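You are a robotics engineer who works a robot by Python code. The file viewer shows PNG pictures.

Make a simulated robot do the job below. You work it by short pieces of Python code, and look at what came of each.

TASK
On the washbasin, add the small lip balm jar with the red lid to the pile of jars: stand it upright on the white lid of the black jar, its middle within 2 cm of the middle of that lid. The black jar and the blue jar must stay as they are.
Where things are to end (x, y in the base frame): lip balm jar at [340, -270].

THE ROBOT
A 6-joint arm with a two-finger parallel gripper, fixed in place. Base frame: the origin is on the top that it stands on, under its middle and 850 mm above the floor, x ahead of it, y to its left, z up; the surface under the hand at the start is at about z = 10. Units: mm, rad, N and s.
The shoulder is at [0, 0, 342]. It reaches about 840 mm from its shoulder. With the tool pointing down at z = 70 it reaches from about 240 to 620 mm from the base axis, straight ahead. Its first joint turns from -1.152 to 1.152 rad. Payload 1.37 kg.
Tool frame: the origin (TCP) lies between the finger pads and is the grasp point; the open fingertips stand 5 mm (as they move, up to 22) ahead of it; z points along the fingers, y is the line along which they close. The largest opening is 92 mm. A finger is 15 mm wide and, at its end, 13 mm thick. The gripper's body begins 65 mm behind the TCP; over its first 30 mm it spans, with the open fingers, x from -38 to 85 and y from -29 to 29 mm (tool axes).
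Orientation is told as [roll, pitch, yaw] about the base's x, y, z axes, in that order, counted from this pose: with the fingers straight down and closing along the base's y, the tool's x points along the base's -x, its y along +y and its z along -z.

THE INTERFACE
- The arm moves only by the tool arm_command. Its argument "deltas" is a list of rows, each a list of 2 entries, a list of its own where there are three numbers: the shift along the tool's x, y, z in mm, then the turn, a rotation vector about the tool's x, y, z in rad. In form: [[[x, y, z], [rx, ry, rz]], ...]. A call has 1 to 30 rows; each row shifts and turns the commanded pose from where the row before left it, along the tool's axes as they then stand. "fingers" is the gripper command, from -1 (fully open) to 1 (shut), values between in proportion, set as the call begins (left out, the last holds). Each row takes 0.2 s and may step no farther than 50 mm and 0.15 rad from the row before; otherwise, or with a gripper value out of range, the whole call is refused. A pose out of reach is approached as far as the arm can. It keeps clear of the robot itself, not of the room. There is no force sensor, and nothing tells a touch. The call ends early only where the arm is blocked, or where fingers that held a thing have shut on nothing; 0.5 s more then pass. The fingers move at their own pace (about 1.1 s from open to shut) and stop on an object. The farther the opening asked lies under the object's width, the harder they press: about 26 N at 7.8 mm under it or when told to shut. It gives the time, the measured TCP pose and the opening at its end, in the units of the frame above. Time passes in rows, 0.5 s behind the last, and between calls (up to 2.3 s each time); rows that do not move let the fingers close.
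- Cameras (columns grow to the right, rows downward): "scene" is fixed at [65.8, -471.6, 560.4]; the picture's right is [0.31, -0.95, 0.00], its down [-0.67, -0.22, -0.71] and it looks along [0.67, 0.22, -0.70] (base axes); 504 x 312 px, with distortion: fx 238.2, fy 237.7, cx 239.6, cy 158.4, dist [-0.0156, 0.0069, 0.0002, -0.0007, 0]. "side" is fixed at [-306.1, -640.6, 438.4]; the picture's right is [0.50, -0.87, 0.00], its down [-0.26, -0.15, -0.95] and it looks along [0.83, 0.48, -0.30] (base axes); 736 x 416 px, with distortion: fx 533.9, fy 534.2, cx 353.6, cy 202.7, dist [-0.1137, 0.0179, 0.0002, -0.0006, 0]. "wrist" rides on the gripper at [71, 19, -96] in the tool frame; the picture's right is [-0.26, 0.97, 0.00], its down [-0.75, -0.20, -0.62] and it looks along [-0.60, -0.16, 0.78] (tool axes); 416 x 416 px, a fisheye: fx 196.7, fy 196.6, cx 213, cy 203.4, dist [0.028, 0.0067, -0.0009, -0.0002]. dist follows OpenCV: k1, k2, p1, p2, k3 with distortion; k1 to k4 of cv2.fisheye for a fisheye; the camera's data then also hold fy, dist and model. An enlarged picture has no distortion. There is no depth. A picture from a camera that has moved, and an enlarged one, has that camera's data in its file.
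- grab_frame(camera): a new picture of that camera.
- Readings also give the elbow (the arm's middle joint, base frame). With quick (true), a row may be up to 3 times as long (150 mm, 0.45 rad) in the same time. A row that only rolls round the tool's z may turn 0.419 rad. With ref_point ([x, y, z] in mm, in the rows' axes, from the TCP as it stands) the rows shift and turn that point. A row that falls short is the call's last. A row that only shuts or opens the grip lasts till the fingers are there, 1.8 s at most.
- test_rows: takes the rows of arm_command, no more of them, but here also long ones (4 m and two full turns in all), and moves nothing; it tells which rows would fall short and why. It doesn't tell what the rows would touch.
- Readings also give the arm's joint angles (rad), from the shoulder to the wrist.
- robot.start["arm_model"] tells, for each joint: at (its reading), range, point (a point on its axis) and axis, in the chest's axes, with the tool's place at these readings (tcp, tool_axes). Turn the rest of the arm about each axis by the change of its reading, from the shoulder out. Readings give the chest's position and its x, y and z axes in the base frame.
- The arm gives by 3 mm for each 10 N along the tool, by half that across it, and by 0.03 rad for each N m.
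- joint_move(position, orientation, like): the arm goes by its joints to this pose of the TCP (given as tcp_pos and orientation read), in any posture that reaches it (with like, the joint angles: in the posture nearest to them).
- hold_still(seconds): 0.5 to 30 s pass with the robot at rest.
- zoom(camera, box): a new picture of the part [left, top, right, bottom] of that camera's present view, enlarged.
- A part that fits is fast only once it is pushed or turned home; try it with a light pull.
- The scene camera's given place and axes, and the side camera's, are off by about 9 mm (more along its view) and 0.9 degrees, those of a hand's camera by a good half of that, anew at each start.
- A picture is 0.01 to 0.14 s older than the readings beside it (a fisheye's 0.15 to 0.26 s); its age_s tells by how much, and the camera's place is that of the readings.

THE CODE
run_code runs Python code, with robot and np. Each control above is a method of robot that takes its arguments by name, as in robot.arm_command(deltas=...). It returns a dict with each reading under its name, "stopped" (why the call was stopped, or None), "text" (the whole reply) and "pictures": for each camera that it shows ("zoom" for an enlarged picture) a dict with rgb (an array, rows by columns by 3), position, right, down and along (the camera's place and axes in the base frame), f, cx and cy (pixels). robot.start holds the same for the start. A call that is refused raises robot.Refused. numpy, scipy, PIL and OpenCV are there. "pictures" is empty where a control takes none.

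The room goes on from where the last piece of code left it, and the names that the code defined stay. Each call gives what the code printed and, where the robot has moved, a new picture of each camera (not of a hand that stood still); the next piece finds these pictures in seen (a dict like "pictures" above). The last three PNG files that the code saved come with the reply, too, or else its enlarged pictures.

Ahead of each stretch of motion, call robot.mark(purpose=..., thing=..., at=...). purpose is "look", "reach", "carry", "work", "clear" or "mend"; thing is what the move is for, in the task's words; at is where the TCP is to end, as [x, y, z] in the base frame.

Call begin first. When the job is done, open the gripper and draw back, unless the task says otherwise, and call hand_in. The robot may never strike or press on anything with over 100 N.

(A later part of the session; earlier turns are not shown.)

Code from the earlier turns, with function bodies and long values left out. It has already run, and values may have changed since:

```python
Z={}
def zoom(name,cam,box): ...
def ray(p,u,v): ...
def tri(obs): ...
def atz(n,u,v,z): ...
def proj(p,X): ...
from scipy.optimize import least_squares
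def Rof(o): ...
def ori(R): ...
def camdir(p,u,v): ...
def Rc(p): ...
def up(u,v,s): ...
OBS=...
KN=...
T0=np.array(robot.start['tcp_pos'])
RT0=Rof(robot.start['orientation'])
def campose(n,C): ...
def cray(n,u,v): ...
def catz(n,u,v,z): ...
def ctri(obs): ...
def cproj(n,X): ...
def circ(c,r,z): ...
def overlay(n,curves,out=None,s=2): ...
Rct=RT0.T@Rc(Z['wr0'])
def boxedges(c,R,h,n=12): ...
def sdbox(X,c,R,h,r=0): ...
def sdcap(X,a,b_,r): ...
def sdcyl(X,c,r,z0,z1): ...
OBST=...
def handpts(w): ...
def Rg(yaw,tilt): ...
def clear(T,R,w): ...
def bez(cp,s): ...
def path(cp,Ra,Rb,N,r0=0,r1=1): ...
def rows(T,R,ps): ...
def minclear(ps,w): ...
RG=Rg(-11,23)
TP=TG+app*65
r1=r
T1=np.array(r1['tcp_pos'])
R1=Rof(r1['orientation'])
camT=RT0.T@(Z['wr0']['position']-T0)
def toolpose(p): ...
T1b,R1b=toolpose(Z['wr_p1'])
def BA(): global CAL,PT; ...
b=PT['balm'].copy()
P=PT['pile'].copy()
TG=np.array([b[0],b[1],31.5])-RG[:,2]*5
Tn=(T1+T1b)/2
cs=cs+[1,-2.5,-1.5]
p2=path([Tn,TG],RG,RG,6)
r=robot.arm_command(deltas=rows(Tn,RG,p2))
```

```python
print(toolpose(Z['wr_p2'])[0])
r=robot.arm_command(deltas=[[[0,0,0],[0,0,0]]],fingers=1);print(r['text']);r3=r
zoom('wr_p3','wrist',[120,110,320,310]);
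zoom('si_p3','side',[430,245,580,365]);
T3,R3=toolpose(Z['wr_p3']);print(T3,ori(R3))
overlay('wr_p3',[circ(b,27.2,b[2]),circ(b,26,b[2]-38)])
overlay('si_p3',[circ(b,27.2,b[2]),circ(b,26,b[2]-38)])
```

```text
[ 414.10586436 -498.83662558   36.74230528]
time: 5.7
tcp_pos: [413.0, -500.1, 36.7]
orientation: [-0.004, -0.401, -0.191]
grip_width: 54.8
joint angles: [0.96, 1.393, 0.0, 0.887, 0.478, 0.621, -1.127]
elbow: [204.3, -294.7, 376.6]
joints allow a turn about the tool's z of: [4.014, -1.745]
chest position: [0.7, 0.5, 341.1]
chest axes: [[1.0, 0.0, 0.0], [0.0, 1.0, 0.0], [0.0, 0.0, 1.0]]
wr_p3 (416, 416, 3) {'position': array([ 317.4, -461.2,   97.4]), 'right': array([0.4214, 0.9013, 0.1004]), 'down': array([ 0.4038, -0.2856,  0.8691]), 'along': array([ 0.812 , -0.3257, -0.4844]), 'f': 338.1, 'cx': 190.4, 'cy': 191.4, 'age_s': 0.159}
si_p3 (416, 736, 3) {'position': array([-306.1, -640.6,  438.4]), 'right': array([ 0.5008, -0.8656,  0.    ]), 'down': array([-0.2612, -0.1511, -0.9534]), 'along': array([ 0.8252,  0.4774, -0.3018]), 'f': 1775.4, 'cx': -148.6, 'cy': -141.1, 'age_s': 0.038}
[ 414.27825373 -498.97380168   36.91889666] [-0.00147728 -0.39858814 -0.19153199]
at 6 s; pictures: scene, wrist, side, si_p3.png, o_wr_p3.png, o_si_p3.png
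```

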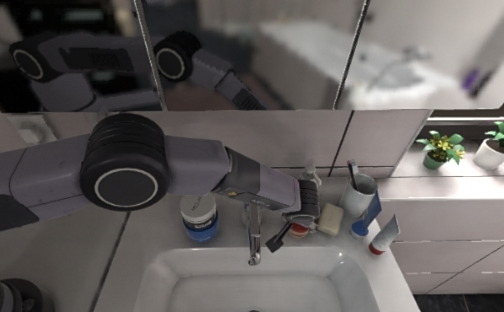

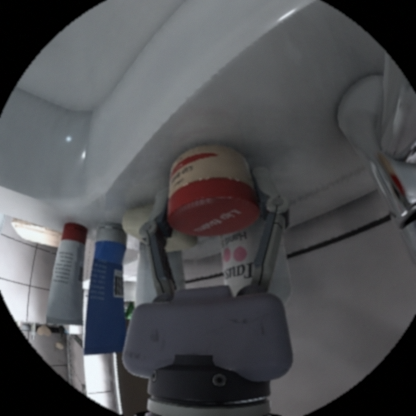

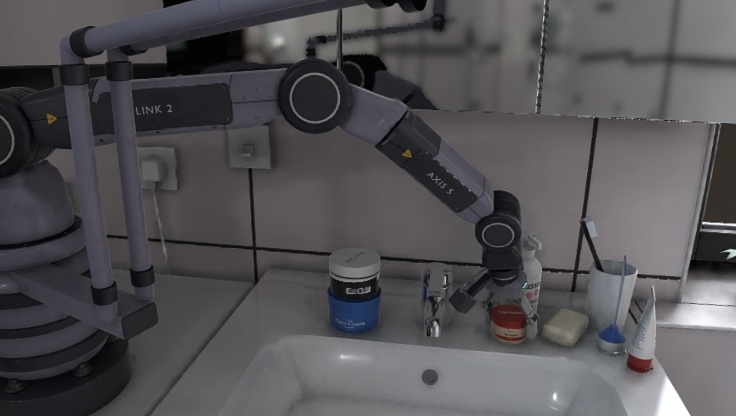

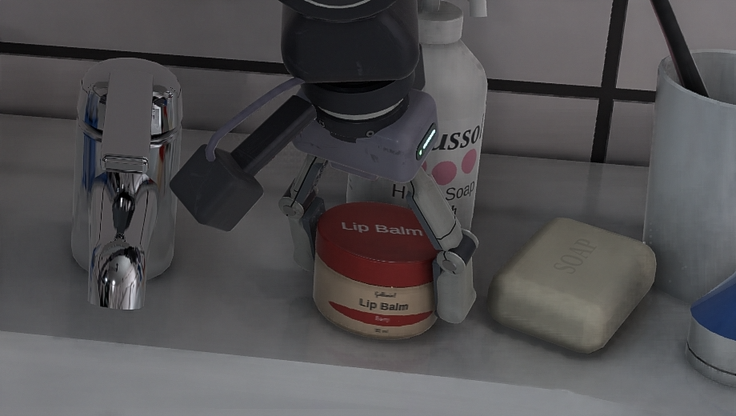

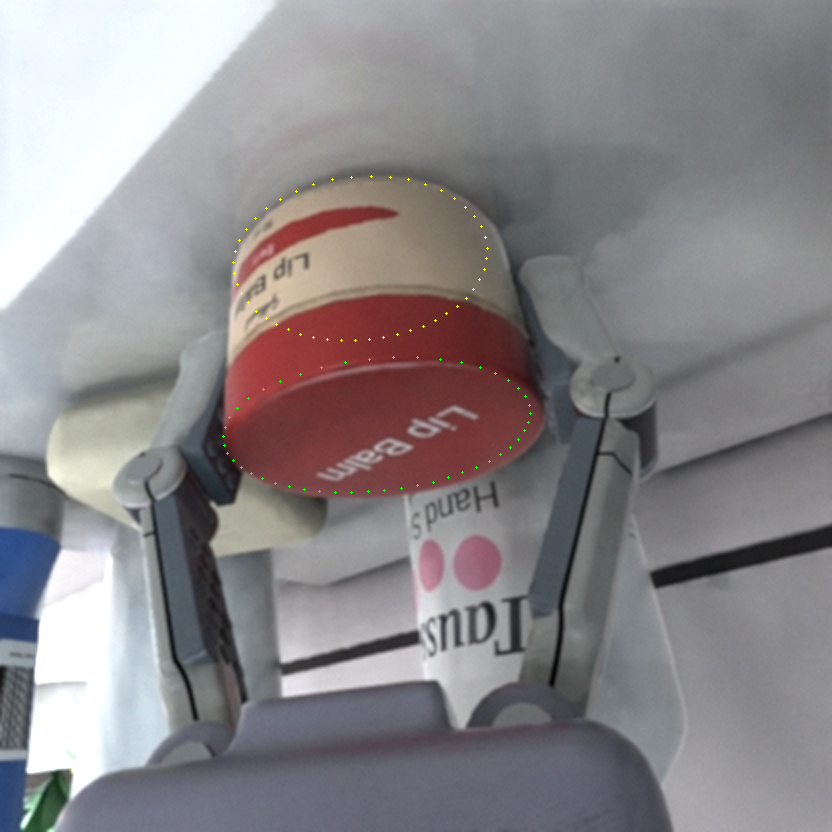

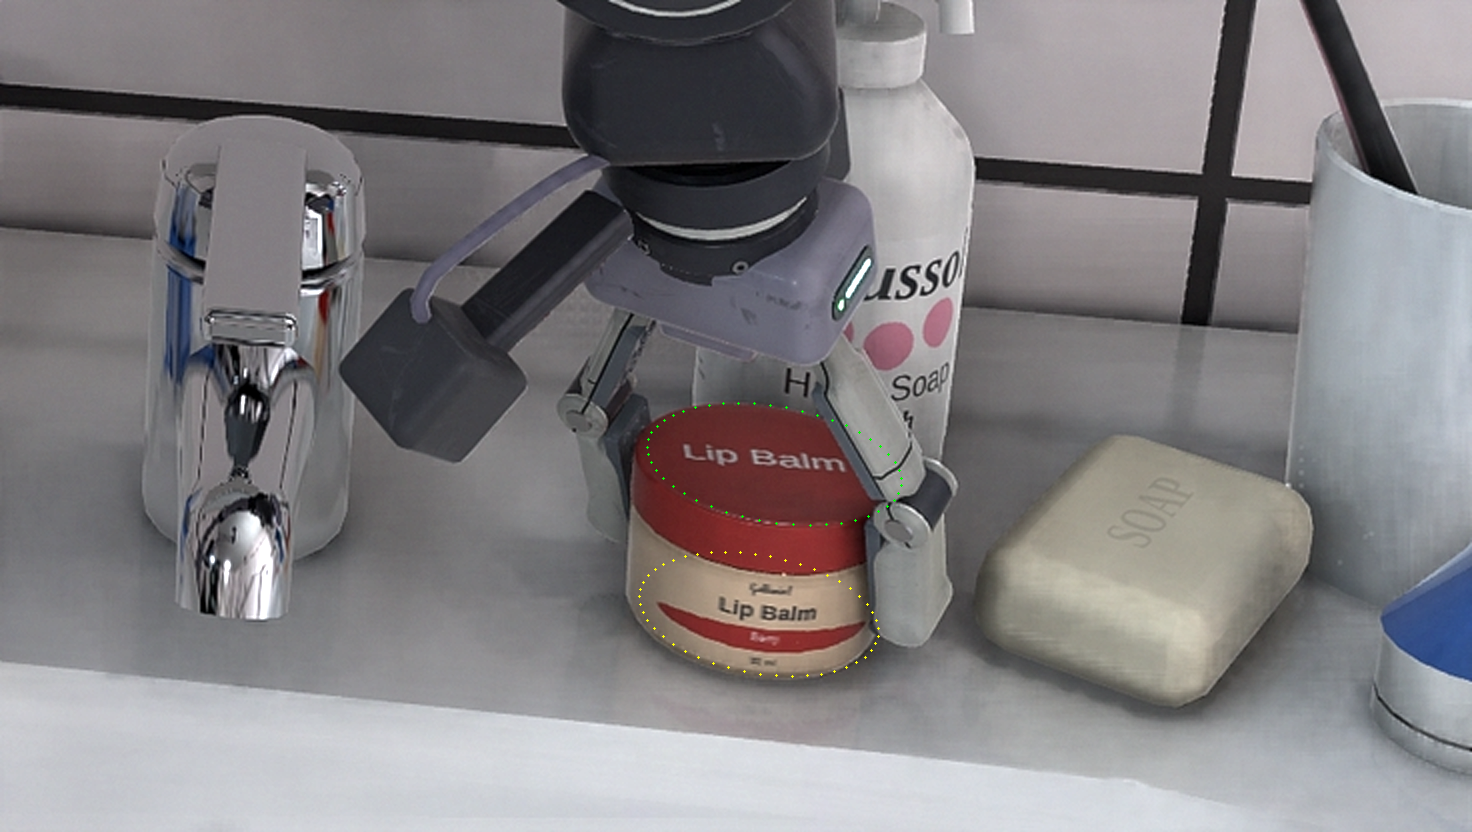

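```python
Tn=(T3+np.array(r3['tcp_pos']))/2
jb=np.array([b[0]+.3,b[1]+1.3,b[2]-38])-Tn;print(jb)
TPL=P-jb;TH=TPL+[0,0,18]
p3=path([Tn,Tn+[-22,-10,130],[385,-480,205],TH+[4,-22,45],TH],RG,RG,16)
J=np.concatenate([circ(jb,27.5,jb[2]),circ(jb,27.5,jb[2]+38),circ(jb,14,jb[2])])
for x,R in p3:
    print(x.round(0),clear(x,R,55),{k:round(float(f(J+x).min())) for k,f in OBST.items()})
print(robot.test_rows(deltas=rows(Tn,RG,p3))['text'])
```

```text
[  3.27967414  -0.11296825 -28.29345221]
[ 413. -500.   41.] {'soap': 8.0, 'tap': 15.4, 'bottle': 33.4, 'mirror': 89.5, 'pile': 129.5, 'top': 11.3} {'soap': 17, 'tap': 64, 'bottle': 19, 'mirror': 292, 'pile': 172, 'top': 2}
[ 411. -501.   52.] {'soap': 13.5, 'tap': 18.6, 'bottle': 35.0, 'mirror': 81.9, 'pile': 130.7, 'top': 22.4} {'soap': 17, 'tap': 64, 'bottle': 21, 'mirror': 281, 'pile': 172, 'top': 13}
[ 408. -501.   69.] {'soap': 27.9, 'tap': 28.1, 'bottle': 36.8, 'mirror': 71.1, 'pile': 133.4, 'top': 39.5} {'soap': 22, 'tap': 64, 'bottle': 24, 'mirror': 263, 'pile': 171, 'top': 31}
[ 404. -500.   91.] {'soap': 49.4, 'tap': 44.1, 'bottle': 41.7, 'mirror': 59.2, 'pile': 138.4, 'top': 61.8} {'soap': 39, 'tap': 63, 'bottle': 28, 'mirror': 241, 'pile': 170, 'top': 53}
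[ 399. -496.  117.] {'soap': 75.7, 'tap': 44.9, 'bottle': 47.9, 'mirror': 48.9, 'pile': 145.1, 'top': 87.7} {'soap': 64, 'tap': 58, 'bottle': 31, 'mirror': 215, 'pile': 164, 'top': 79}
[ 392. -484.  144.] {'soap': 104.5, 'tap': 38.8, 'bottle': 53.0, 'mirror': 43.2, 'pile': 139.4, 'top': 114.4} {'soap': 94, 'tap': 47, 'bottle': 39, 'mirror': 189, 'pile': 151, 'top': 106}
[ 385. -463.  166.] {'soap': 133.1, 'tap': 42.7, 'bottle': 63.3, 'mirror': 42.0, 'pile': 123.0, 'top': 136.8} {'soap': 124, 'tap': 41, 'bottle': 56, 'mirror': 166, 'pile': 131, 'top': 128}
[ 376. -435.  181.] {'soap': 159.1, 'tap': 51.3, 'bottle': 83.5, 'mirror': 40.7, 'pile': 100.5, 'top': 151.6} {'soap': 153, 'tap': 43, 'bottle': 79, 'mirror': 151, 'pile': 106, 'top': 143}
[ 368. -404.  189.] {'soap': 183.2, 'tap': 59.5, 'bottle': 109.1, 'mirror': 38.4, 'pile': 78.5, 'top': 159.6} {'soap': 180, 'tap': 50, 'bottle': 104, 'mirror': 143, 'pile': 81, 'top': 151}
[ 361. -373.  192.] {'soap': 205.8, 'tap': 62.3, 'bottle': 134.2, 'mirror': 35.6, 'pile': 61.8, 'top': 162.6} {'soap': 205, 'tap': 53, 'bottle': 128, 'mirror': 140, 'pile': 59, 'top': 154}
[ 354. -344.  191.] {'soap': 226.7, 'tap': 62.0, 'bottle': 154.1, 'mirror': 32.7, 'pile': 55.1, 'top': 161.9} {'soap': 228, 'tap': 54, 'bottle': 152, 'mirror': 141, 'pile': 47, 'top': 153}
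[ 348. -318.  188.] {'soap': 245.0, 'tap': 66.9, 'bottle': 172.9, 'mirror': 30.0, 'pile': 51.5, 'top': 158.3} {'soap': 248, 'tap': 60, 'bottle': 174, 'mirror': 145, 'pile': 43, 'top': 149}
[ 343. -297.  182.] {'soap': 259.5, 'tap': 73.4, 'bottle': 188.7, 'mirror': 27.7, 'pile': 45.5, 'top': 152.3} {'soap': 263, 'tap': 67, 'bottle': 192, 'mirror': 151, 'pile': 37, 'top': 143}
[ 340. -282.  174.] {'soap': 268.8, 'tap': 75.9, 'bottle': 199.9, 'mirror': 26.0, 'pile': 37.8, 'top': 144.6} {'soap': 274, 'tap': 74, 'bottle': 205, 'mirror': 158, 'pile': 29, 'top': 136}
[ 338. -274.  166.] {'soap': 272.5, 'tap': 76.4, 'bottle': 205.4, 'mirror': 25.0, 'pile': 30.2, 'top': 137.0} {'soap': 278, 'tap': 78, 'bottle': 211, 'mirror': 166, 'pile': 21, 'top': 128}
[ 338. -272.  163.] {'soap': 272.8, 'tap': 76.0, 'bottle': 206.7, 'mirror': 24.7, 'pile': 26.9, 'top': 133.7} {'soap': 279, 'tap': 79, 'bottle': 213, 'mirror': 169, 'pile': 18, 'top': 125}
every row is in reach
at 6 s; pictures: scene, wrist, side
```

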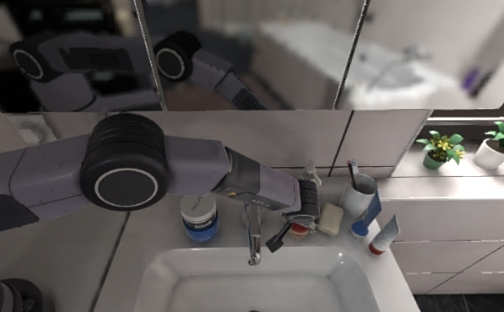

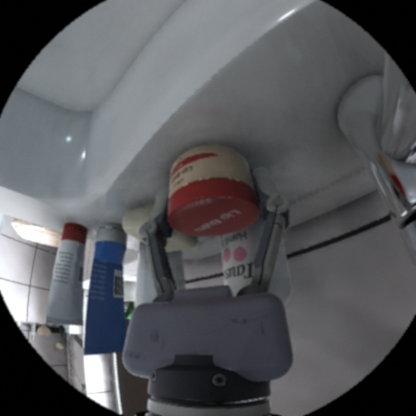

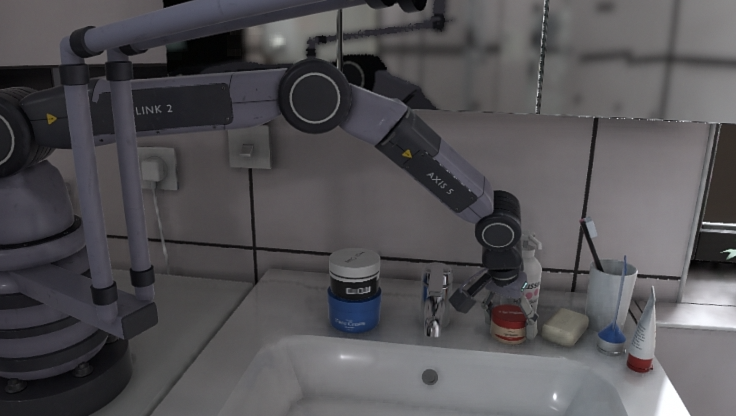

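```python
robot.mark(purpose='carry',thing='lip balm jar',at=TPL.round(1).tolist())
r=robot.arm_command(deltas=rows(Tn,RG,p3));print(r['text']);r4=r
zoom('wr_p4','wrist',[120,110,320,310]);
zoom('wr_p4b','wrist',[110,70,310,270]);
zoom('si_p4','side',[300,200,410,310]);
zoom('sc_p4','scene',[160,160,240,245]);
T4,R4=toolpose(Z['wr_p4']);print(T4,ori(R4))
Tm=(T4+np.array(r4['tcp_pos']))/2;j=Tm+jb
for n in('wr_p4b','si_p4','sc_p4'): overlay(n,[circ(j,27.2,j[2]+38),circ(j,26,j[2]),circ(P,38,P[2])])
```

```text
time: 9.2
tcp_pos: [335.8, -272.2, 162.1]
orientation: [-0.006, -0.401, -0.191]
grip_width: 54.8
joint angles: [0.775, 0.689, 0.0, 2.135, 1.679, 0.213, -2.225]
elbow: [179.8, -175.5, 599.6]
joints allow a turn about the tool's z of: [5.236, -0.698]
chest position: [0.7, 0.5, 341.1]
chest axes: [[1.0, 0.0, 0.0], [0.0, 1.0, 0.0], [0.0, 0.0, 1.0]]
wr_p4 (416, 416, 3) {'position': array([ 241. , -233.3,  222.9]), 'right': array([0.4229, 0.9009, 0.0977]), 'down': array([ 0.404 , -0.2838,  0.8696]), 'along': array([ 0.8112, -0.3282, -0.484 ]), 'f': 338.1, 'cx': 190.4, 'cy': 191.4, 'age_s': 0.156}
wr_p4b (416, 416, 3) {'position': array([ 241. , -233.3,  222.9]), 'right': array([0.4229, 0.9009, 0.0977]), 'down': array([ 0.404 , -0.2838,  0.8696]), 'along': array([ 0.8112, -0.3282, -0.484 ]), 'f': 317.5, 'cx': 215.4, 'cy': 286.4, 'age_s': 0.156}
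si_p4 (416, 736, 3) {'position': array([-306.1, -640.6,  438.4]), 'right': array([ 0.5008, -0.8656,  0.    ]), 'down': array([-0.2612, -0.1511, -0.9534]), 'along': array([ 0.8252,  0.4774, -0.3018]), 'f': 2008.1, 'cx': 362.6, 'cy': 10.2, 'age_s': 0.036}
sc_p4 (313, 504, 3) {'position': array([  66. , -471.6,  560.4]), 'right': array([ 0.3131, -0.9497,  0.    ]), 'down': array([-0.6691, -0.2206, -0.7097]), 'along': array([ 0.674 ,  0.2222, -0.7045]), 'f': 872.0, 'cx': 397.2, 'cy': -6.0, 'age_s': 0.024}
[ 337.78086008 -271.384865    162.45805942] [-0.00451219 -0.3984573  -0.19186778]
at 9 s; pictures: scene, wrist, side, o_wr_p4b.png, o_si_p4.png, o_sc_p4.png
```

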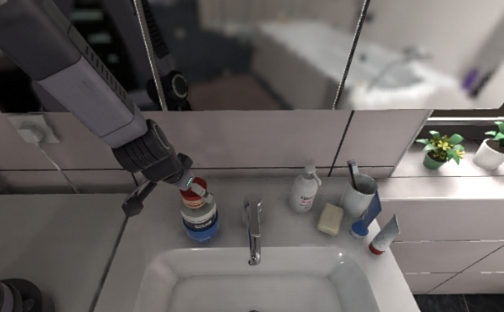

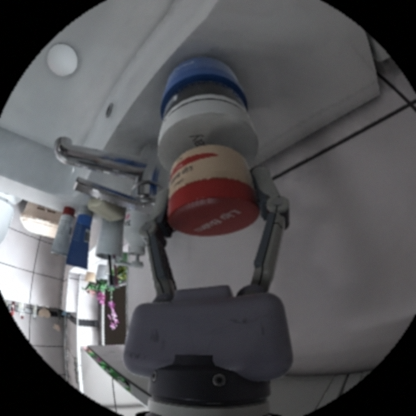

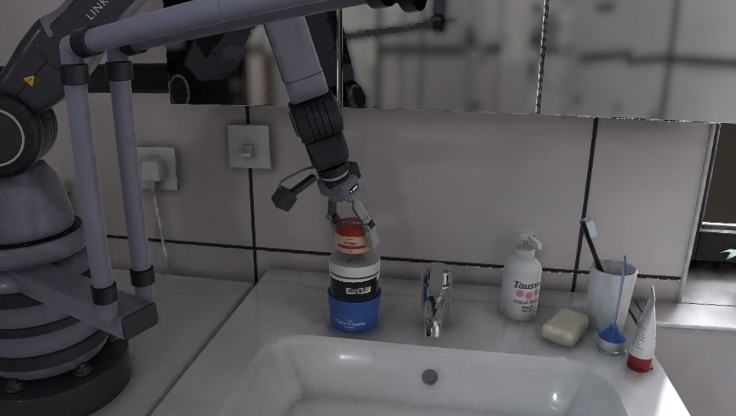

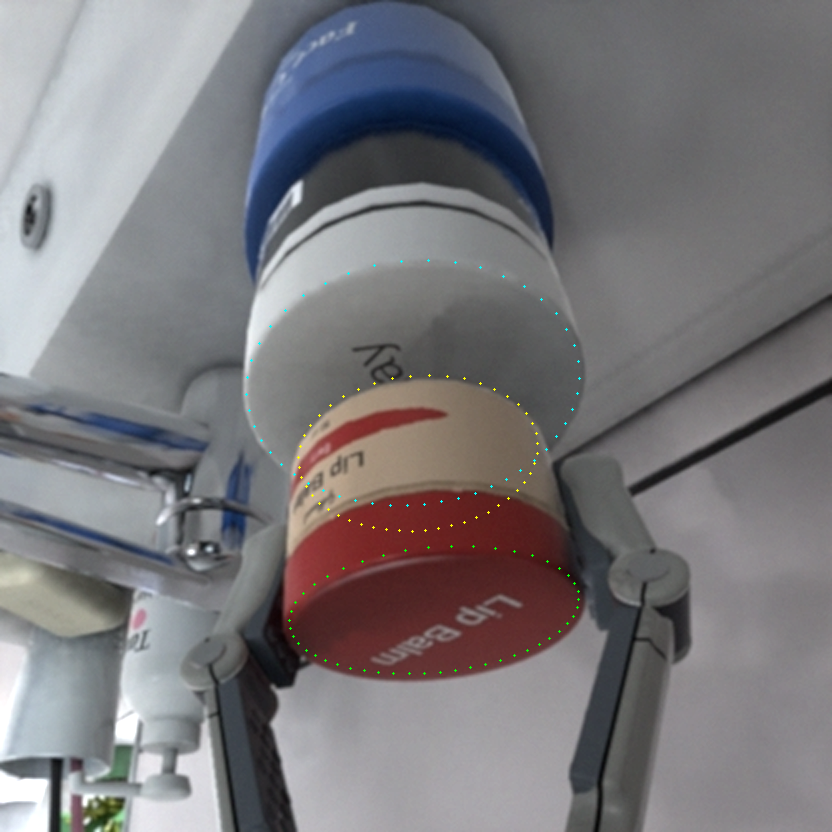

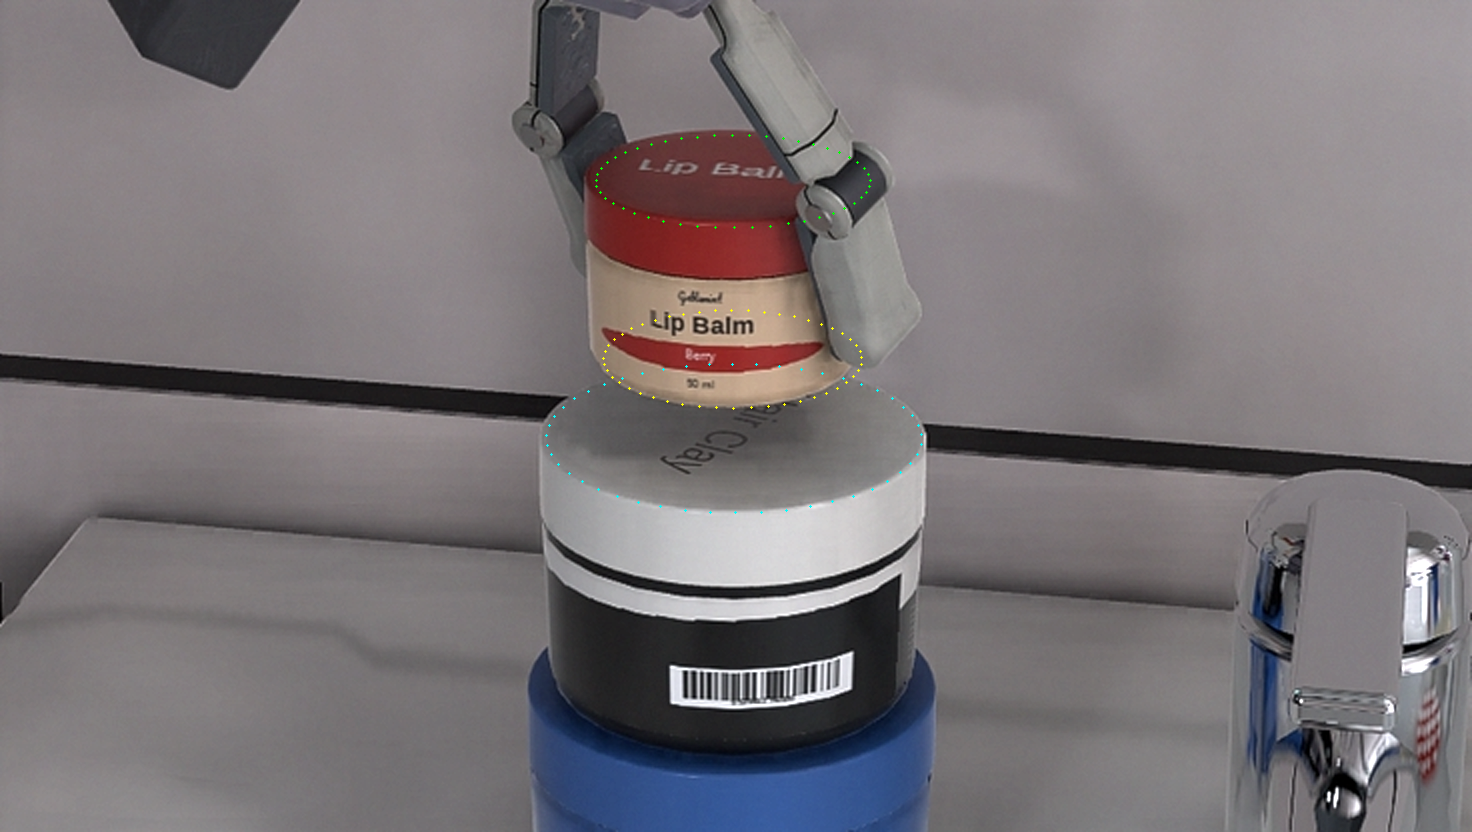

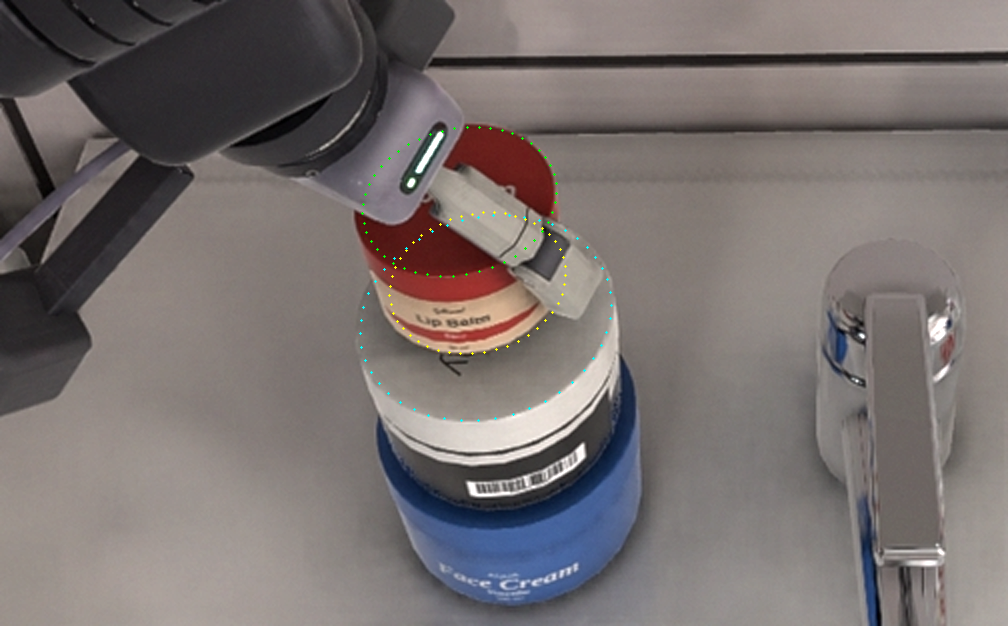

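```python
TE=Tm+[1,-1.2,-18]
robot.mark(purpose='carry',thing='lip balm jar',at=TE.round(1).tolist())
r=robot.arm_command(deltas=rows(Tm,RG,path([Tm,TE],RG,RG,5)));print(r['text']);r5=r
zoom('wr_p5','wrist',[110,70,310,270]);
zoom('si_p5','side',[320,215,390,285]);
T5,R5=toolpose(Z['wr_p5']);print(T5,ori(R5))
Tm5=(T5+np.array(r5['tcp_pos']))/2
for n in('wr_p5','si_p5'): overlay(n,[circ(P,27.5,P[2]+39),circ(P,26,P[2]),circ(P,38,P[2])])
```

```text
time: 10.3
tcp_pos: [337.1, -272.6, 146.1]
orientation: [-0.004, -0.404, -0.192]
grip_width: 54.8
joint angles: [0.777, 0.733, 0.0, 2.133, 1.869, 0.225, -2.423]
elbow: [187.4, -186.9, 587.4]
joints allow a turn about the tool's z of: [5.411, -0.524]
chest position: [0.7, 0.5, 341.1]
chest axes: [[1.0, 0.0, 0.0001], [0.0, 1.0, 0.0], [-0.0001, 0.0, 1.0]]
wr_p5 (416, 416, 3) {'position': array([ 241. , -235. ,  206.1]), 'right': array([0.4216, 0.9013, 0.0992]), 'down': array([ 0.4003, -0.2832,  0.8715]), 'along': array([ 0.8136, -0.3278, -0.4802]), 'f': 317.5, 'cx': 215.4, 'cy': 286.4, 'age_s': 0.186}
si_p5 (416, 736, 3) {'position': array([-306.1, -640.6,  438.4]), 'right': array([ 0.5008, -0.8656,  0.    ]), 'down': array([-0.2612, -0.1511, -0.9534]), 'along': array([ 0.8252,  0.4774, -0.3018]), 'f': 3163.4, 'cx': 359.3, 'cy': -73.1, 'age_s': 0.032}
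[ 338.08284952 -273.0293114   146.10906898] [-0.00401044 -0.40294679 -0.19124115]
at 10 s; pictures: scene, wrist, side, si_p5.png, o_wr_p5.png, o_si_p5.png
```

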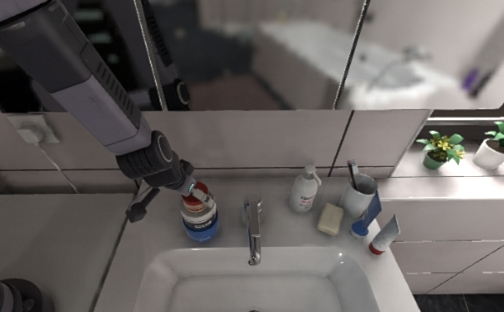

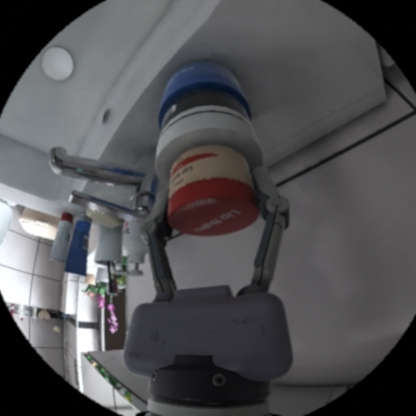

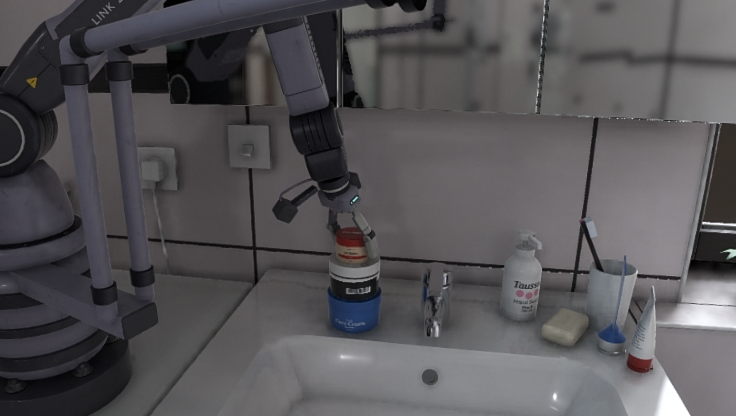

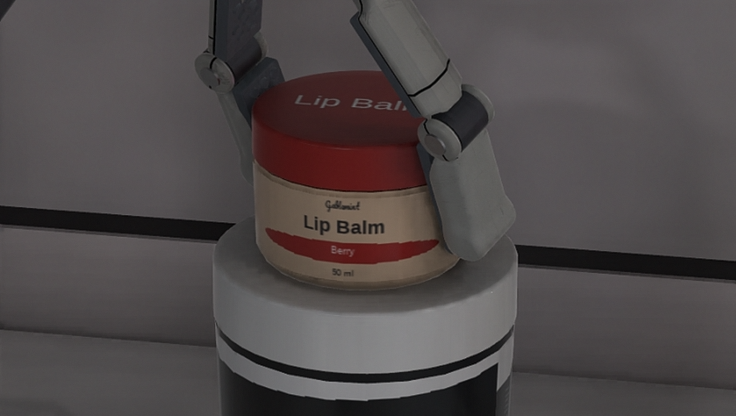

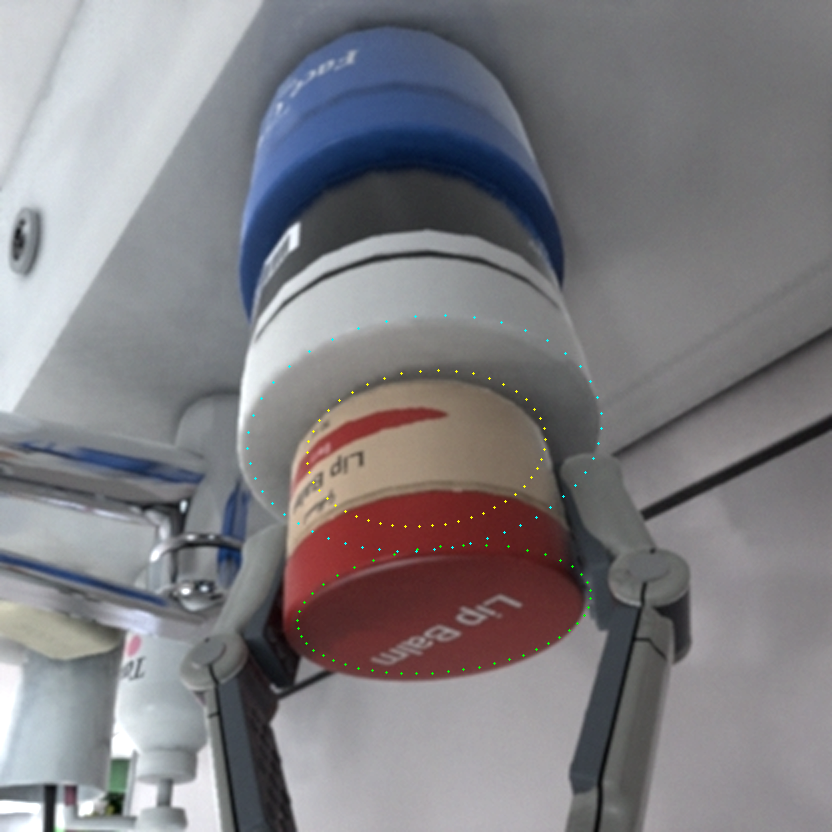

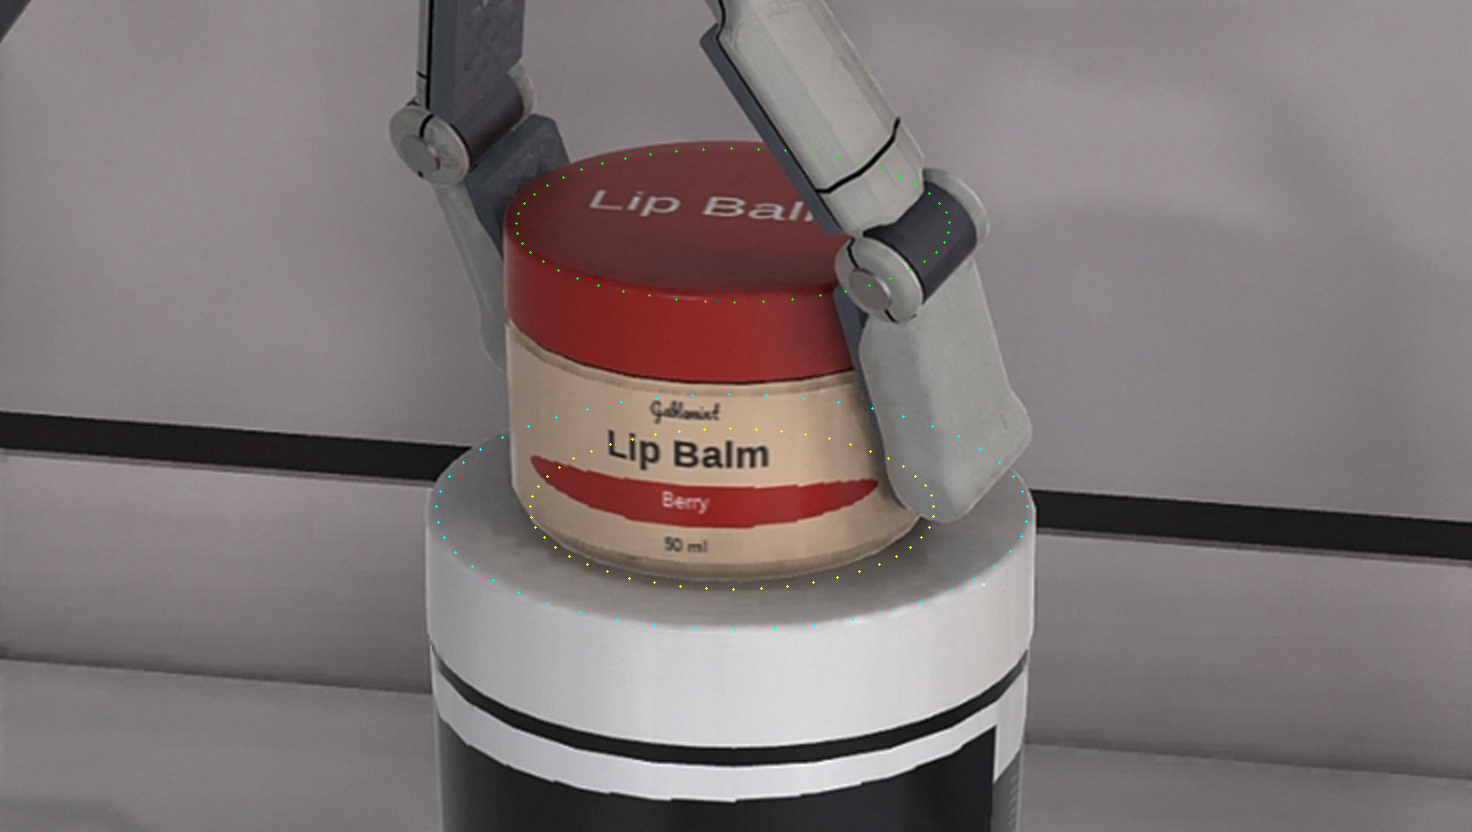

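```python
TB=Tm5+[-28,-10,90]
p6=path([Tm5,Tm5+[-10,2,45],TB],RG,RG,7)
print(minclear(p6,92));t=robot.test_rows(deltas=rows(Tm5,RG,p6))['text'];print(t)
if 'every row is in reach' in t:
    robot.mark(purpose='clear',thing='lip balm jar',at=TB.round(1).tolist())
    r=robot.arm_command(deltas=[[[0,0,0],[0,0,0]]],fingers=-1);print(r['text'])
    if r['grip_width']>80:
        r=robot.arm_command(deltas=rows(Tm5,RG,p6));print(r['text'])
    zoom('si_e','side',[295,215,415,345]);zoom('sc_e','scene',[160,165,240,250]);zoom('wr_e','wrist',[130,60,290,220])
    for n in('si_e','sc_e','wr_e'): overlay(n,[circ(P,27.5,P[2]+39),circ(P,26,P[2]),circ(P,38,P[2])])
```

```text
{'soap': 261.2, 'tap': 70.1, 'bottle': 199.7, 'mirror': 27.0, 'pile': 27.2, 'top': 133.7}
every row is in reach
time: 11.2
tcp_pos: [336.6, -273.3, 144.1]
orientation: [-0.004, -0.404, -0.192]
grip_width: 92.2
joint angles: [0.777, 0.74, 0.0, 2.131, 1.89, 0.227, -2.445]
elbow: [187.2, -183.4, 585.3]
joints allow a turn about the tool's z of: [5.411, -0.524]
chest position: [0.7, 0.5, 341.1]
chest axes: [[1.0, 0.0, 0.0], [0.0, 1.0, 0.0], [0.0, 0.0, 1.0]]
time: 13.0
tcp_pos: [310.3, -284.0, 233.2]
orientation: [-0.004, -0.404, -0.192]
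grip_width: 92.2
joint angles: [0.848, 0.489, 0.0, 2.149, 0.946, 0.295, -1.541]
elbow: [129.9, -146.8, 646.3]
joints allow a turn about the tool's z of: [4.538, -1.396]
chest position: [0.7, 0.5, 341.1]
chest axes: [[1.0, 0.0, 0.0], [0.0, 1.0, 0.0], [0.0, 0.0, 1.0]]
si_e (416, 736, 3) {'position': array([-306.1, -640.6,  438.4]), 'right': array([ 0.5008, -0.8656,  0.    ]), 'down': array([-0.2612, -0.1511, -0.9534]), 'along': array([ 0.8252,  0.4774, -0.3018]), 'f': 1691.5, 'cx': 363.3, 'cy': -39.1, 'age_s': 0.039}
sc_e (313, 504, 3) {'position': array([  66. , -471.6,  560.4]), 'right': array([ 0.3131, -0.9497,  0.    ]), 'down': array([-0.6691, -0.2206, -0.7097]), 'along': array([ 0.674 ,  0.2222, -0.7045]), 'f': 871.1, 'cx': 397.0, 'cy': -24.3, 'age_s': 0.027}
wr_e (416, 416, 3) {'position': array([ 214.7, -244.9,  292.5]), 'right': array([0.421 , 0.9017, 0.099 ]), 'down': array([ 0.4021, -0.2833,  0.8707]), 'along': array([ 0.8131, -0.3268, -0.4818]), 'f': 400.1, 'cx': 216.6, 'cy': 377.2, 'age_s': 0.159}
at 13 s; pictures: scene, wrist, side, o_si_e.png, o_sc_e.png, o_wr_e.png
```

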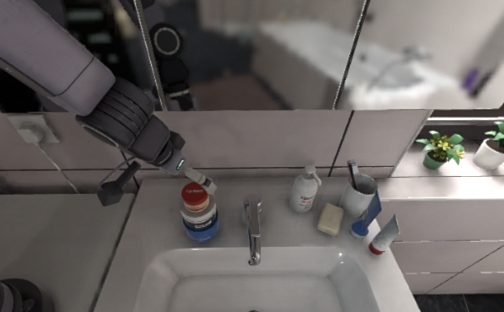

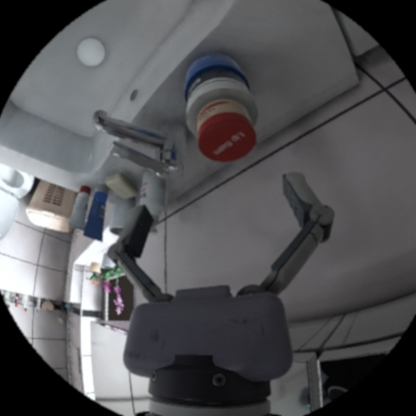

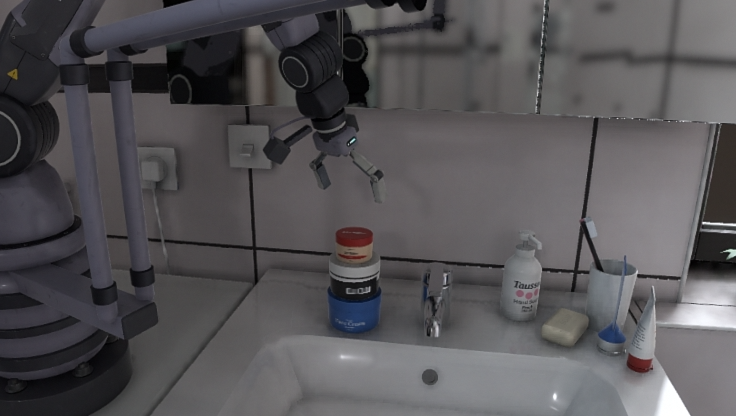

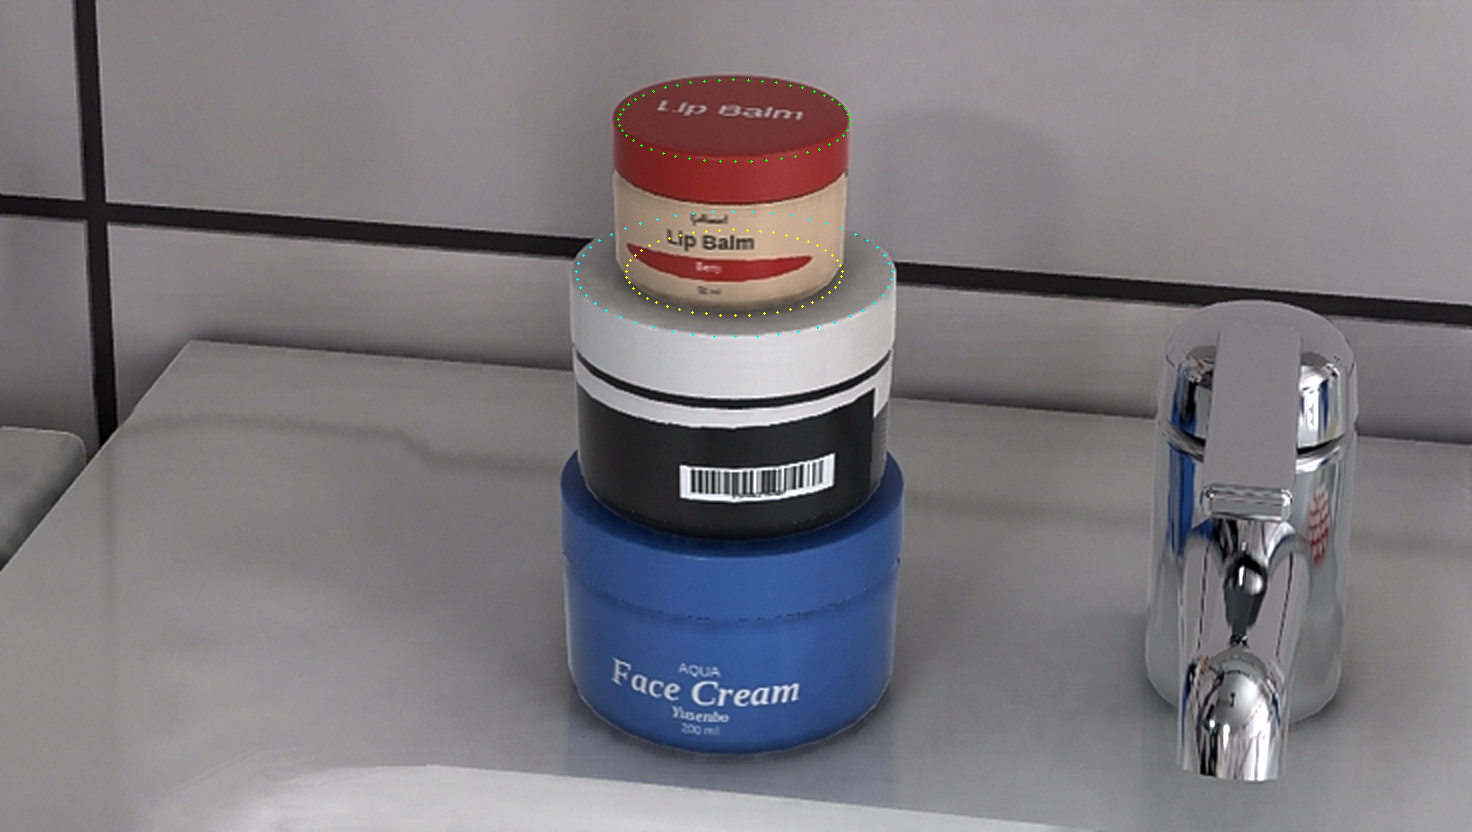

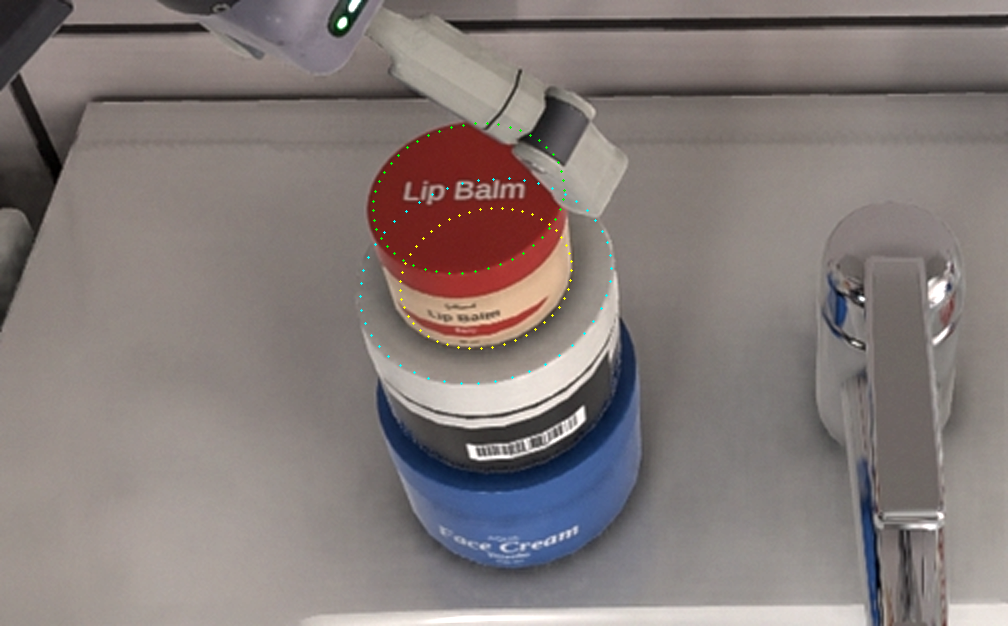

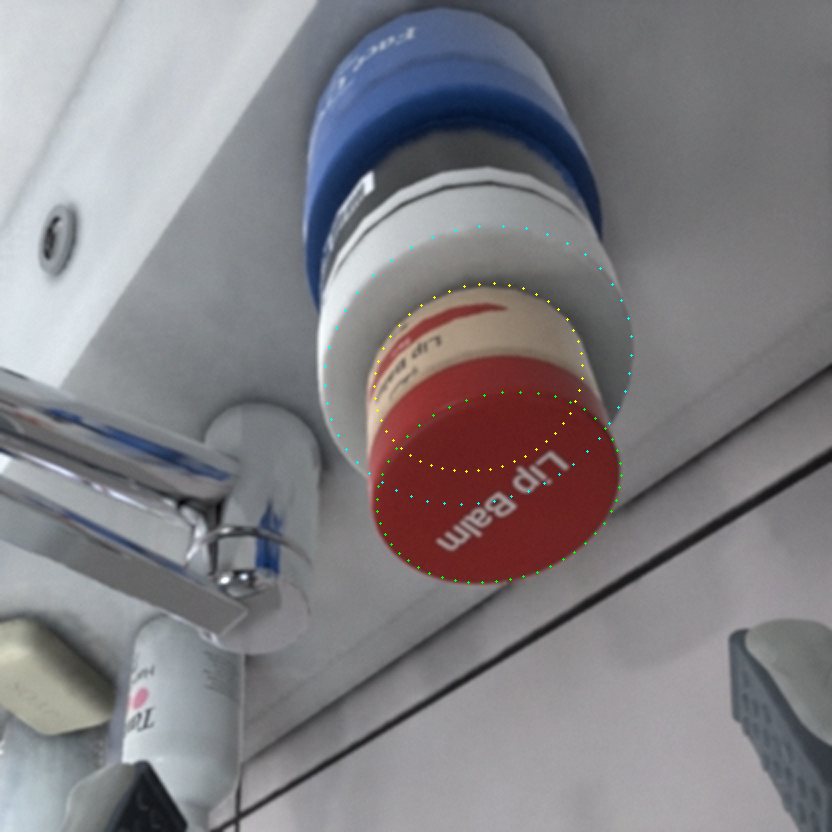

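Request:
hand_in()

```text
Handed in.
```

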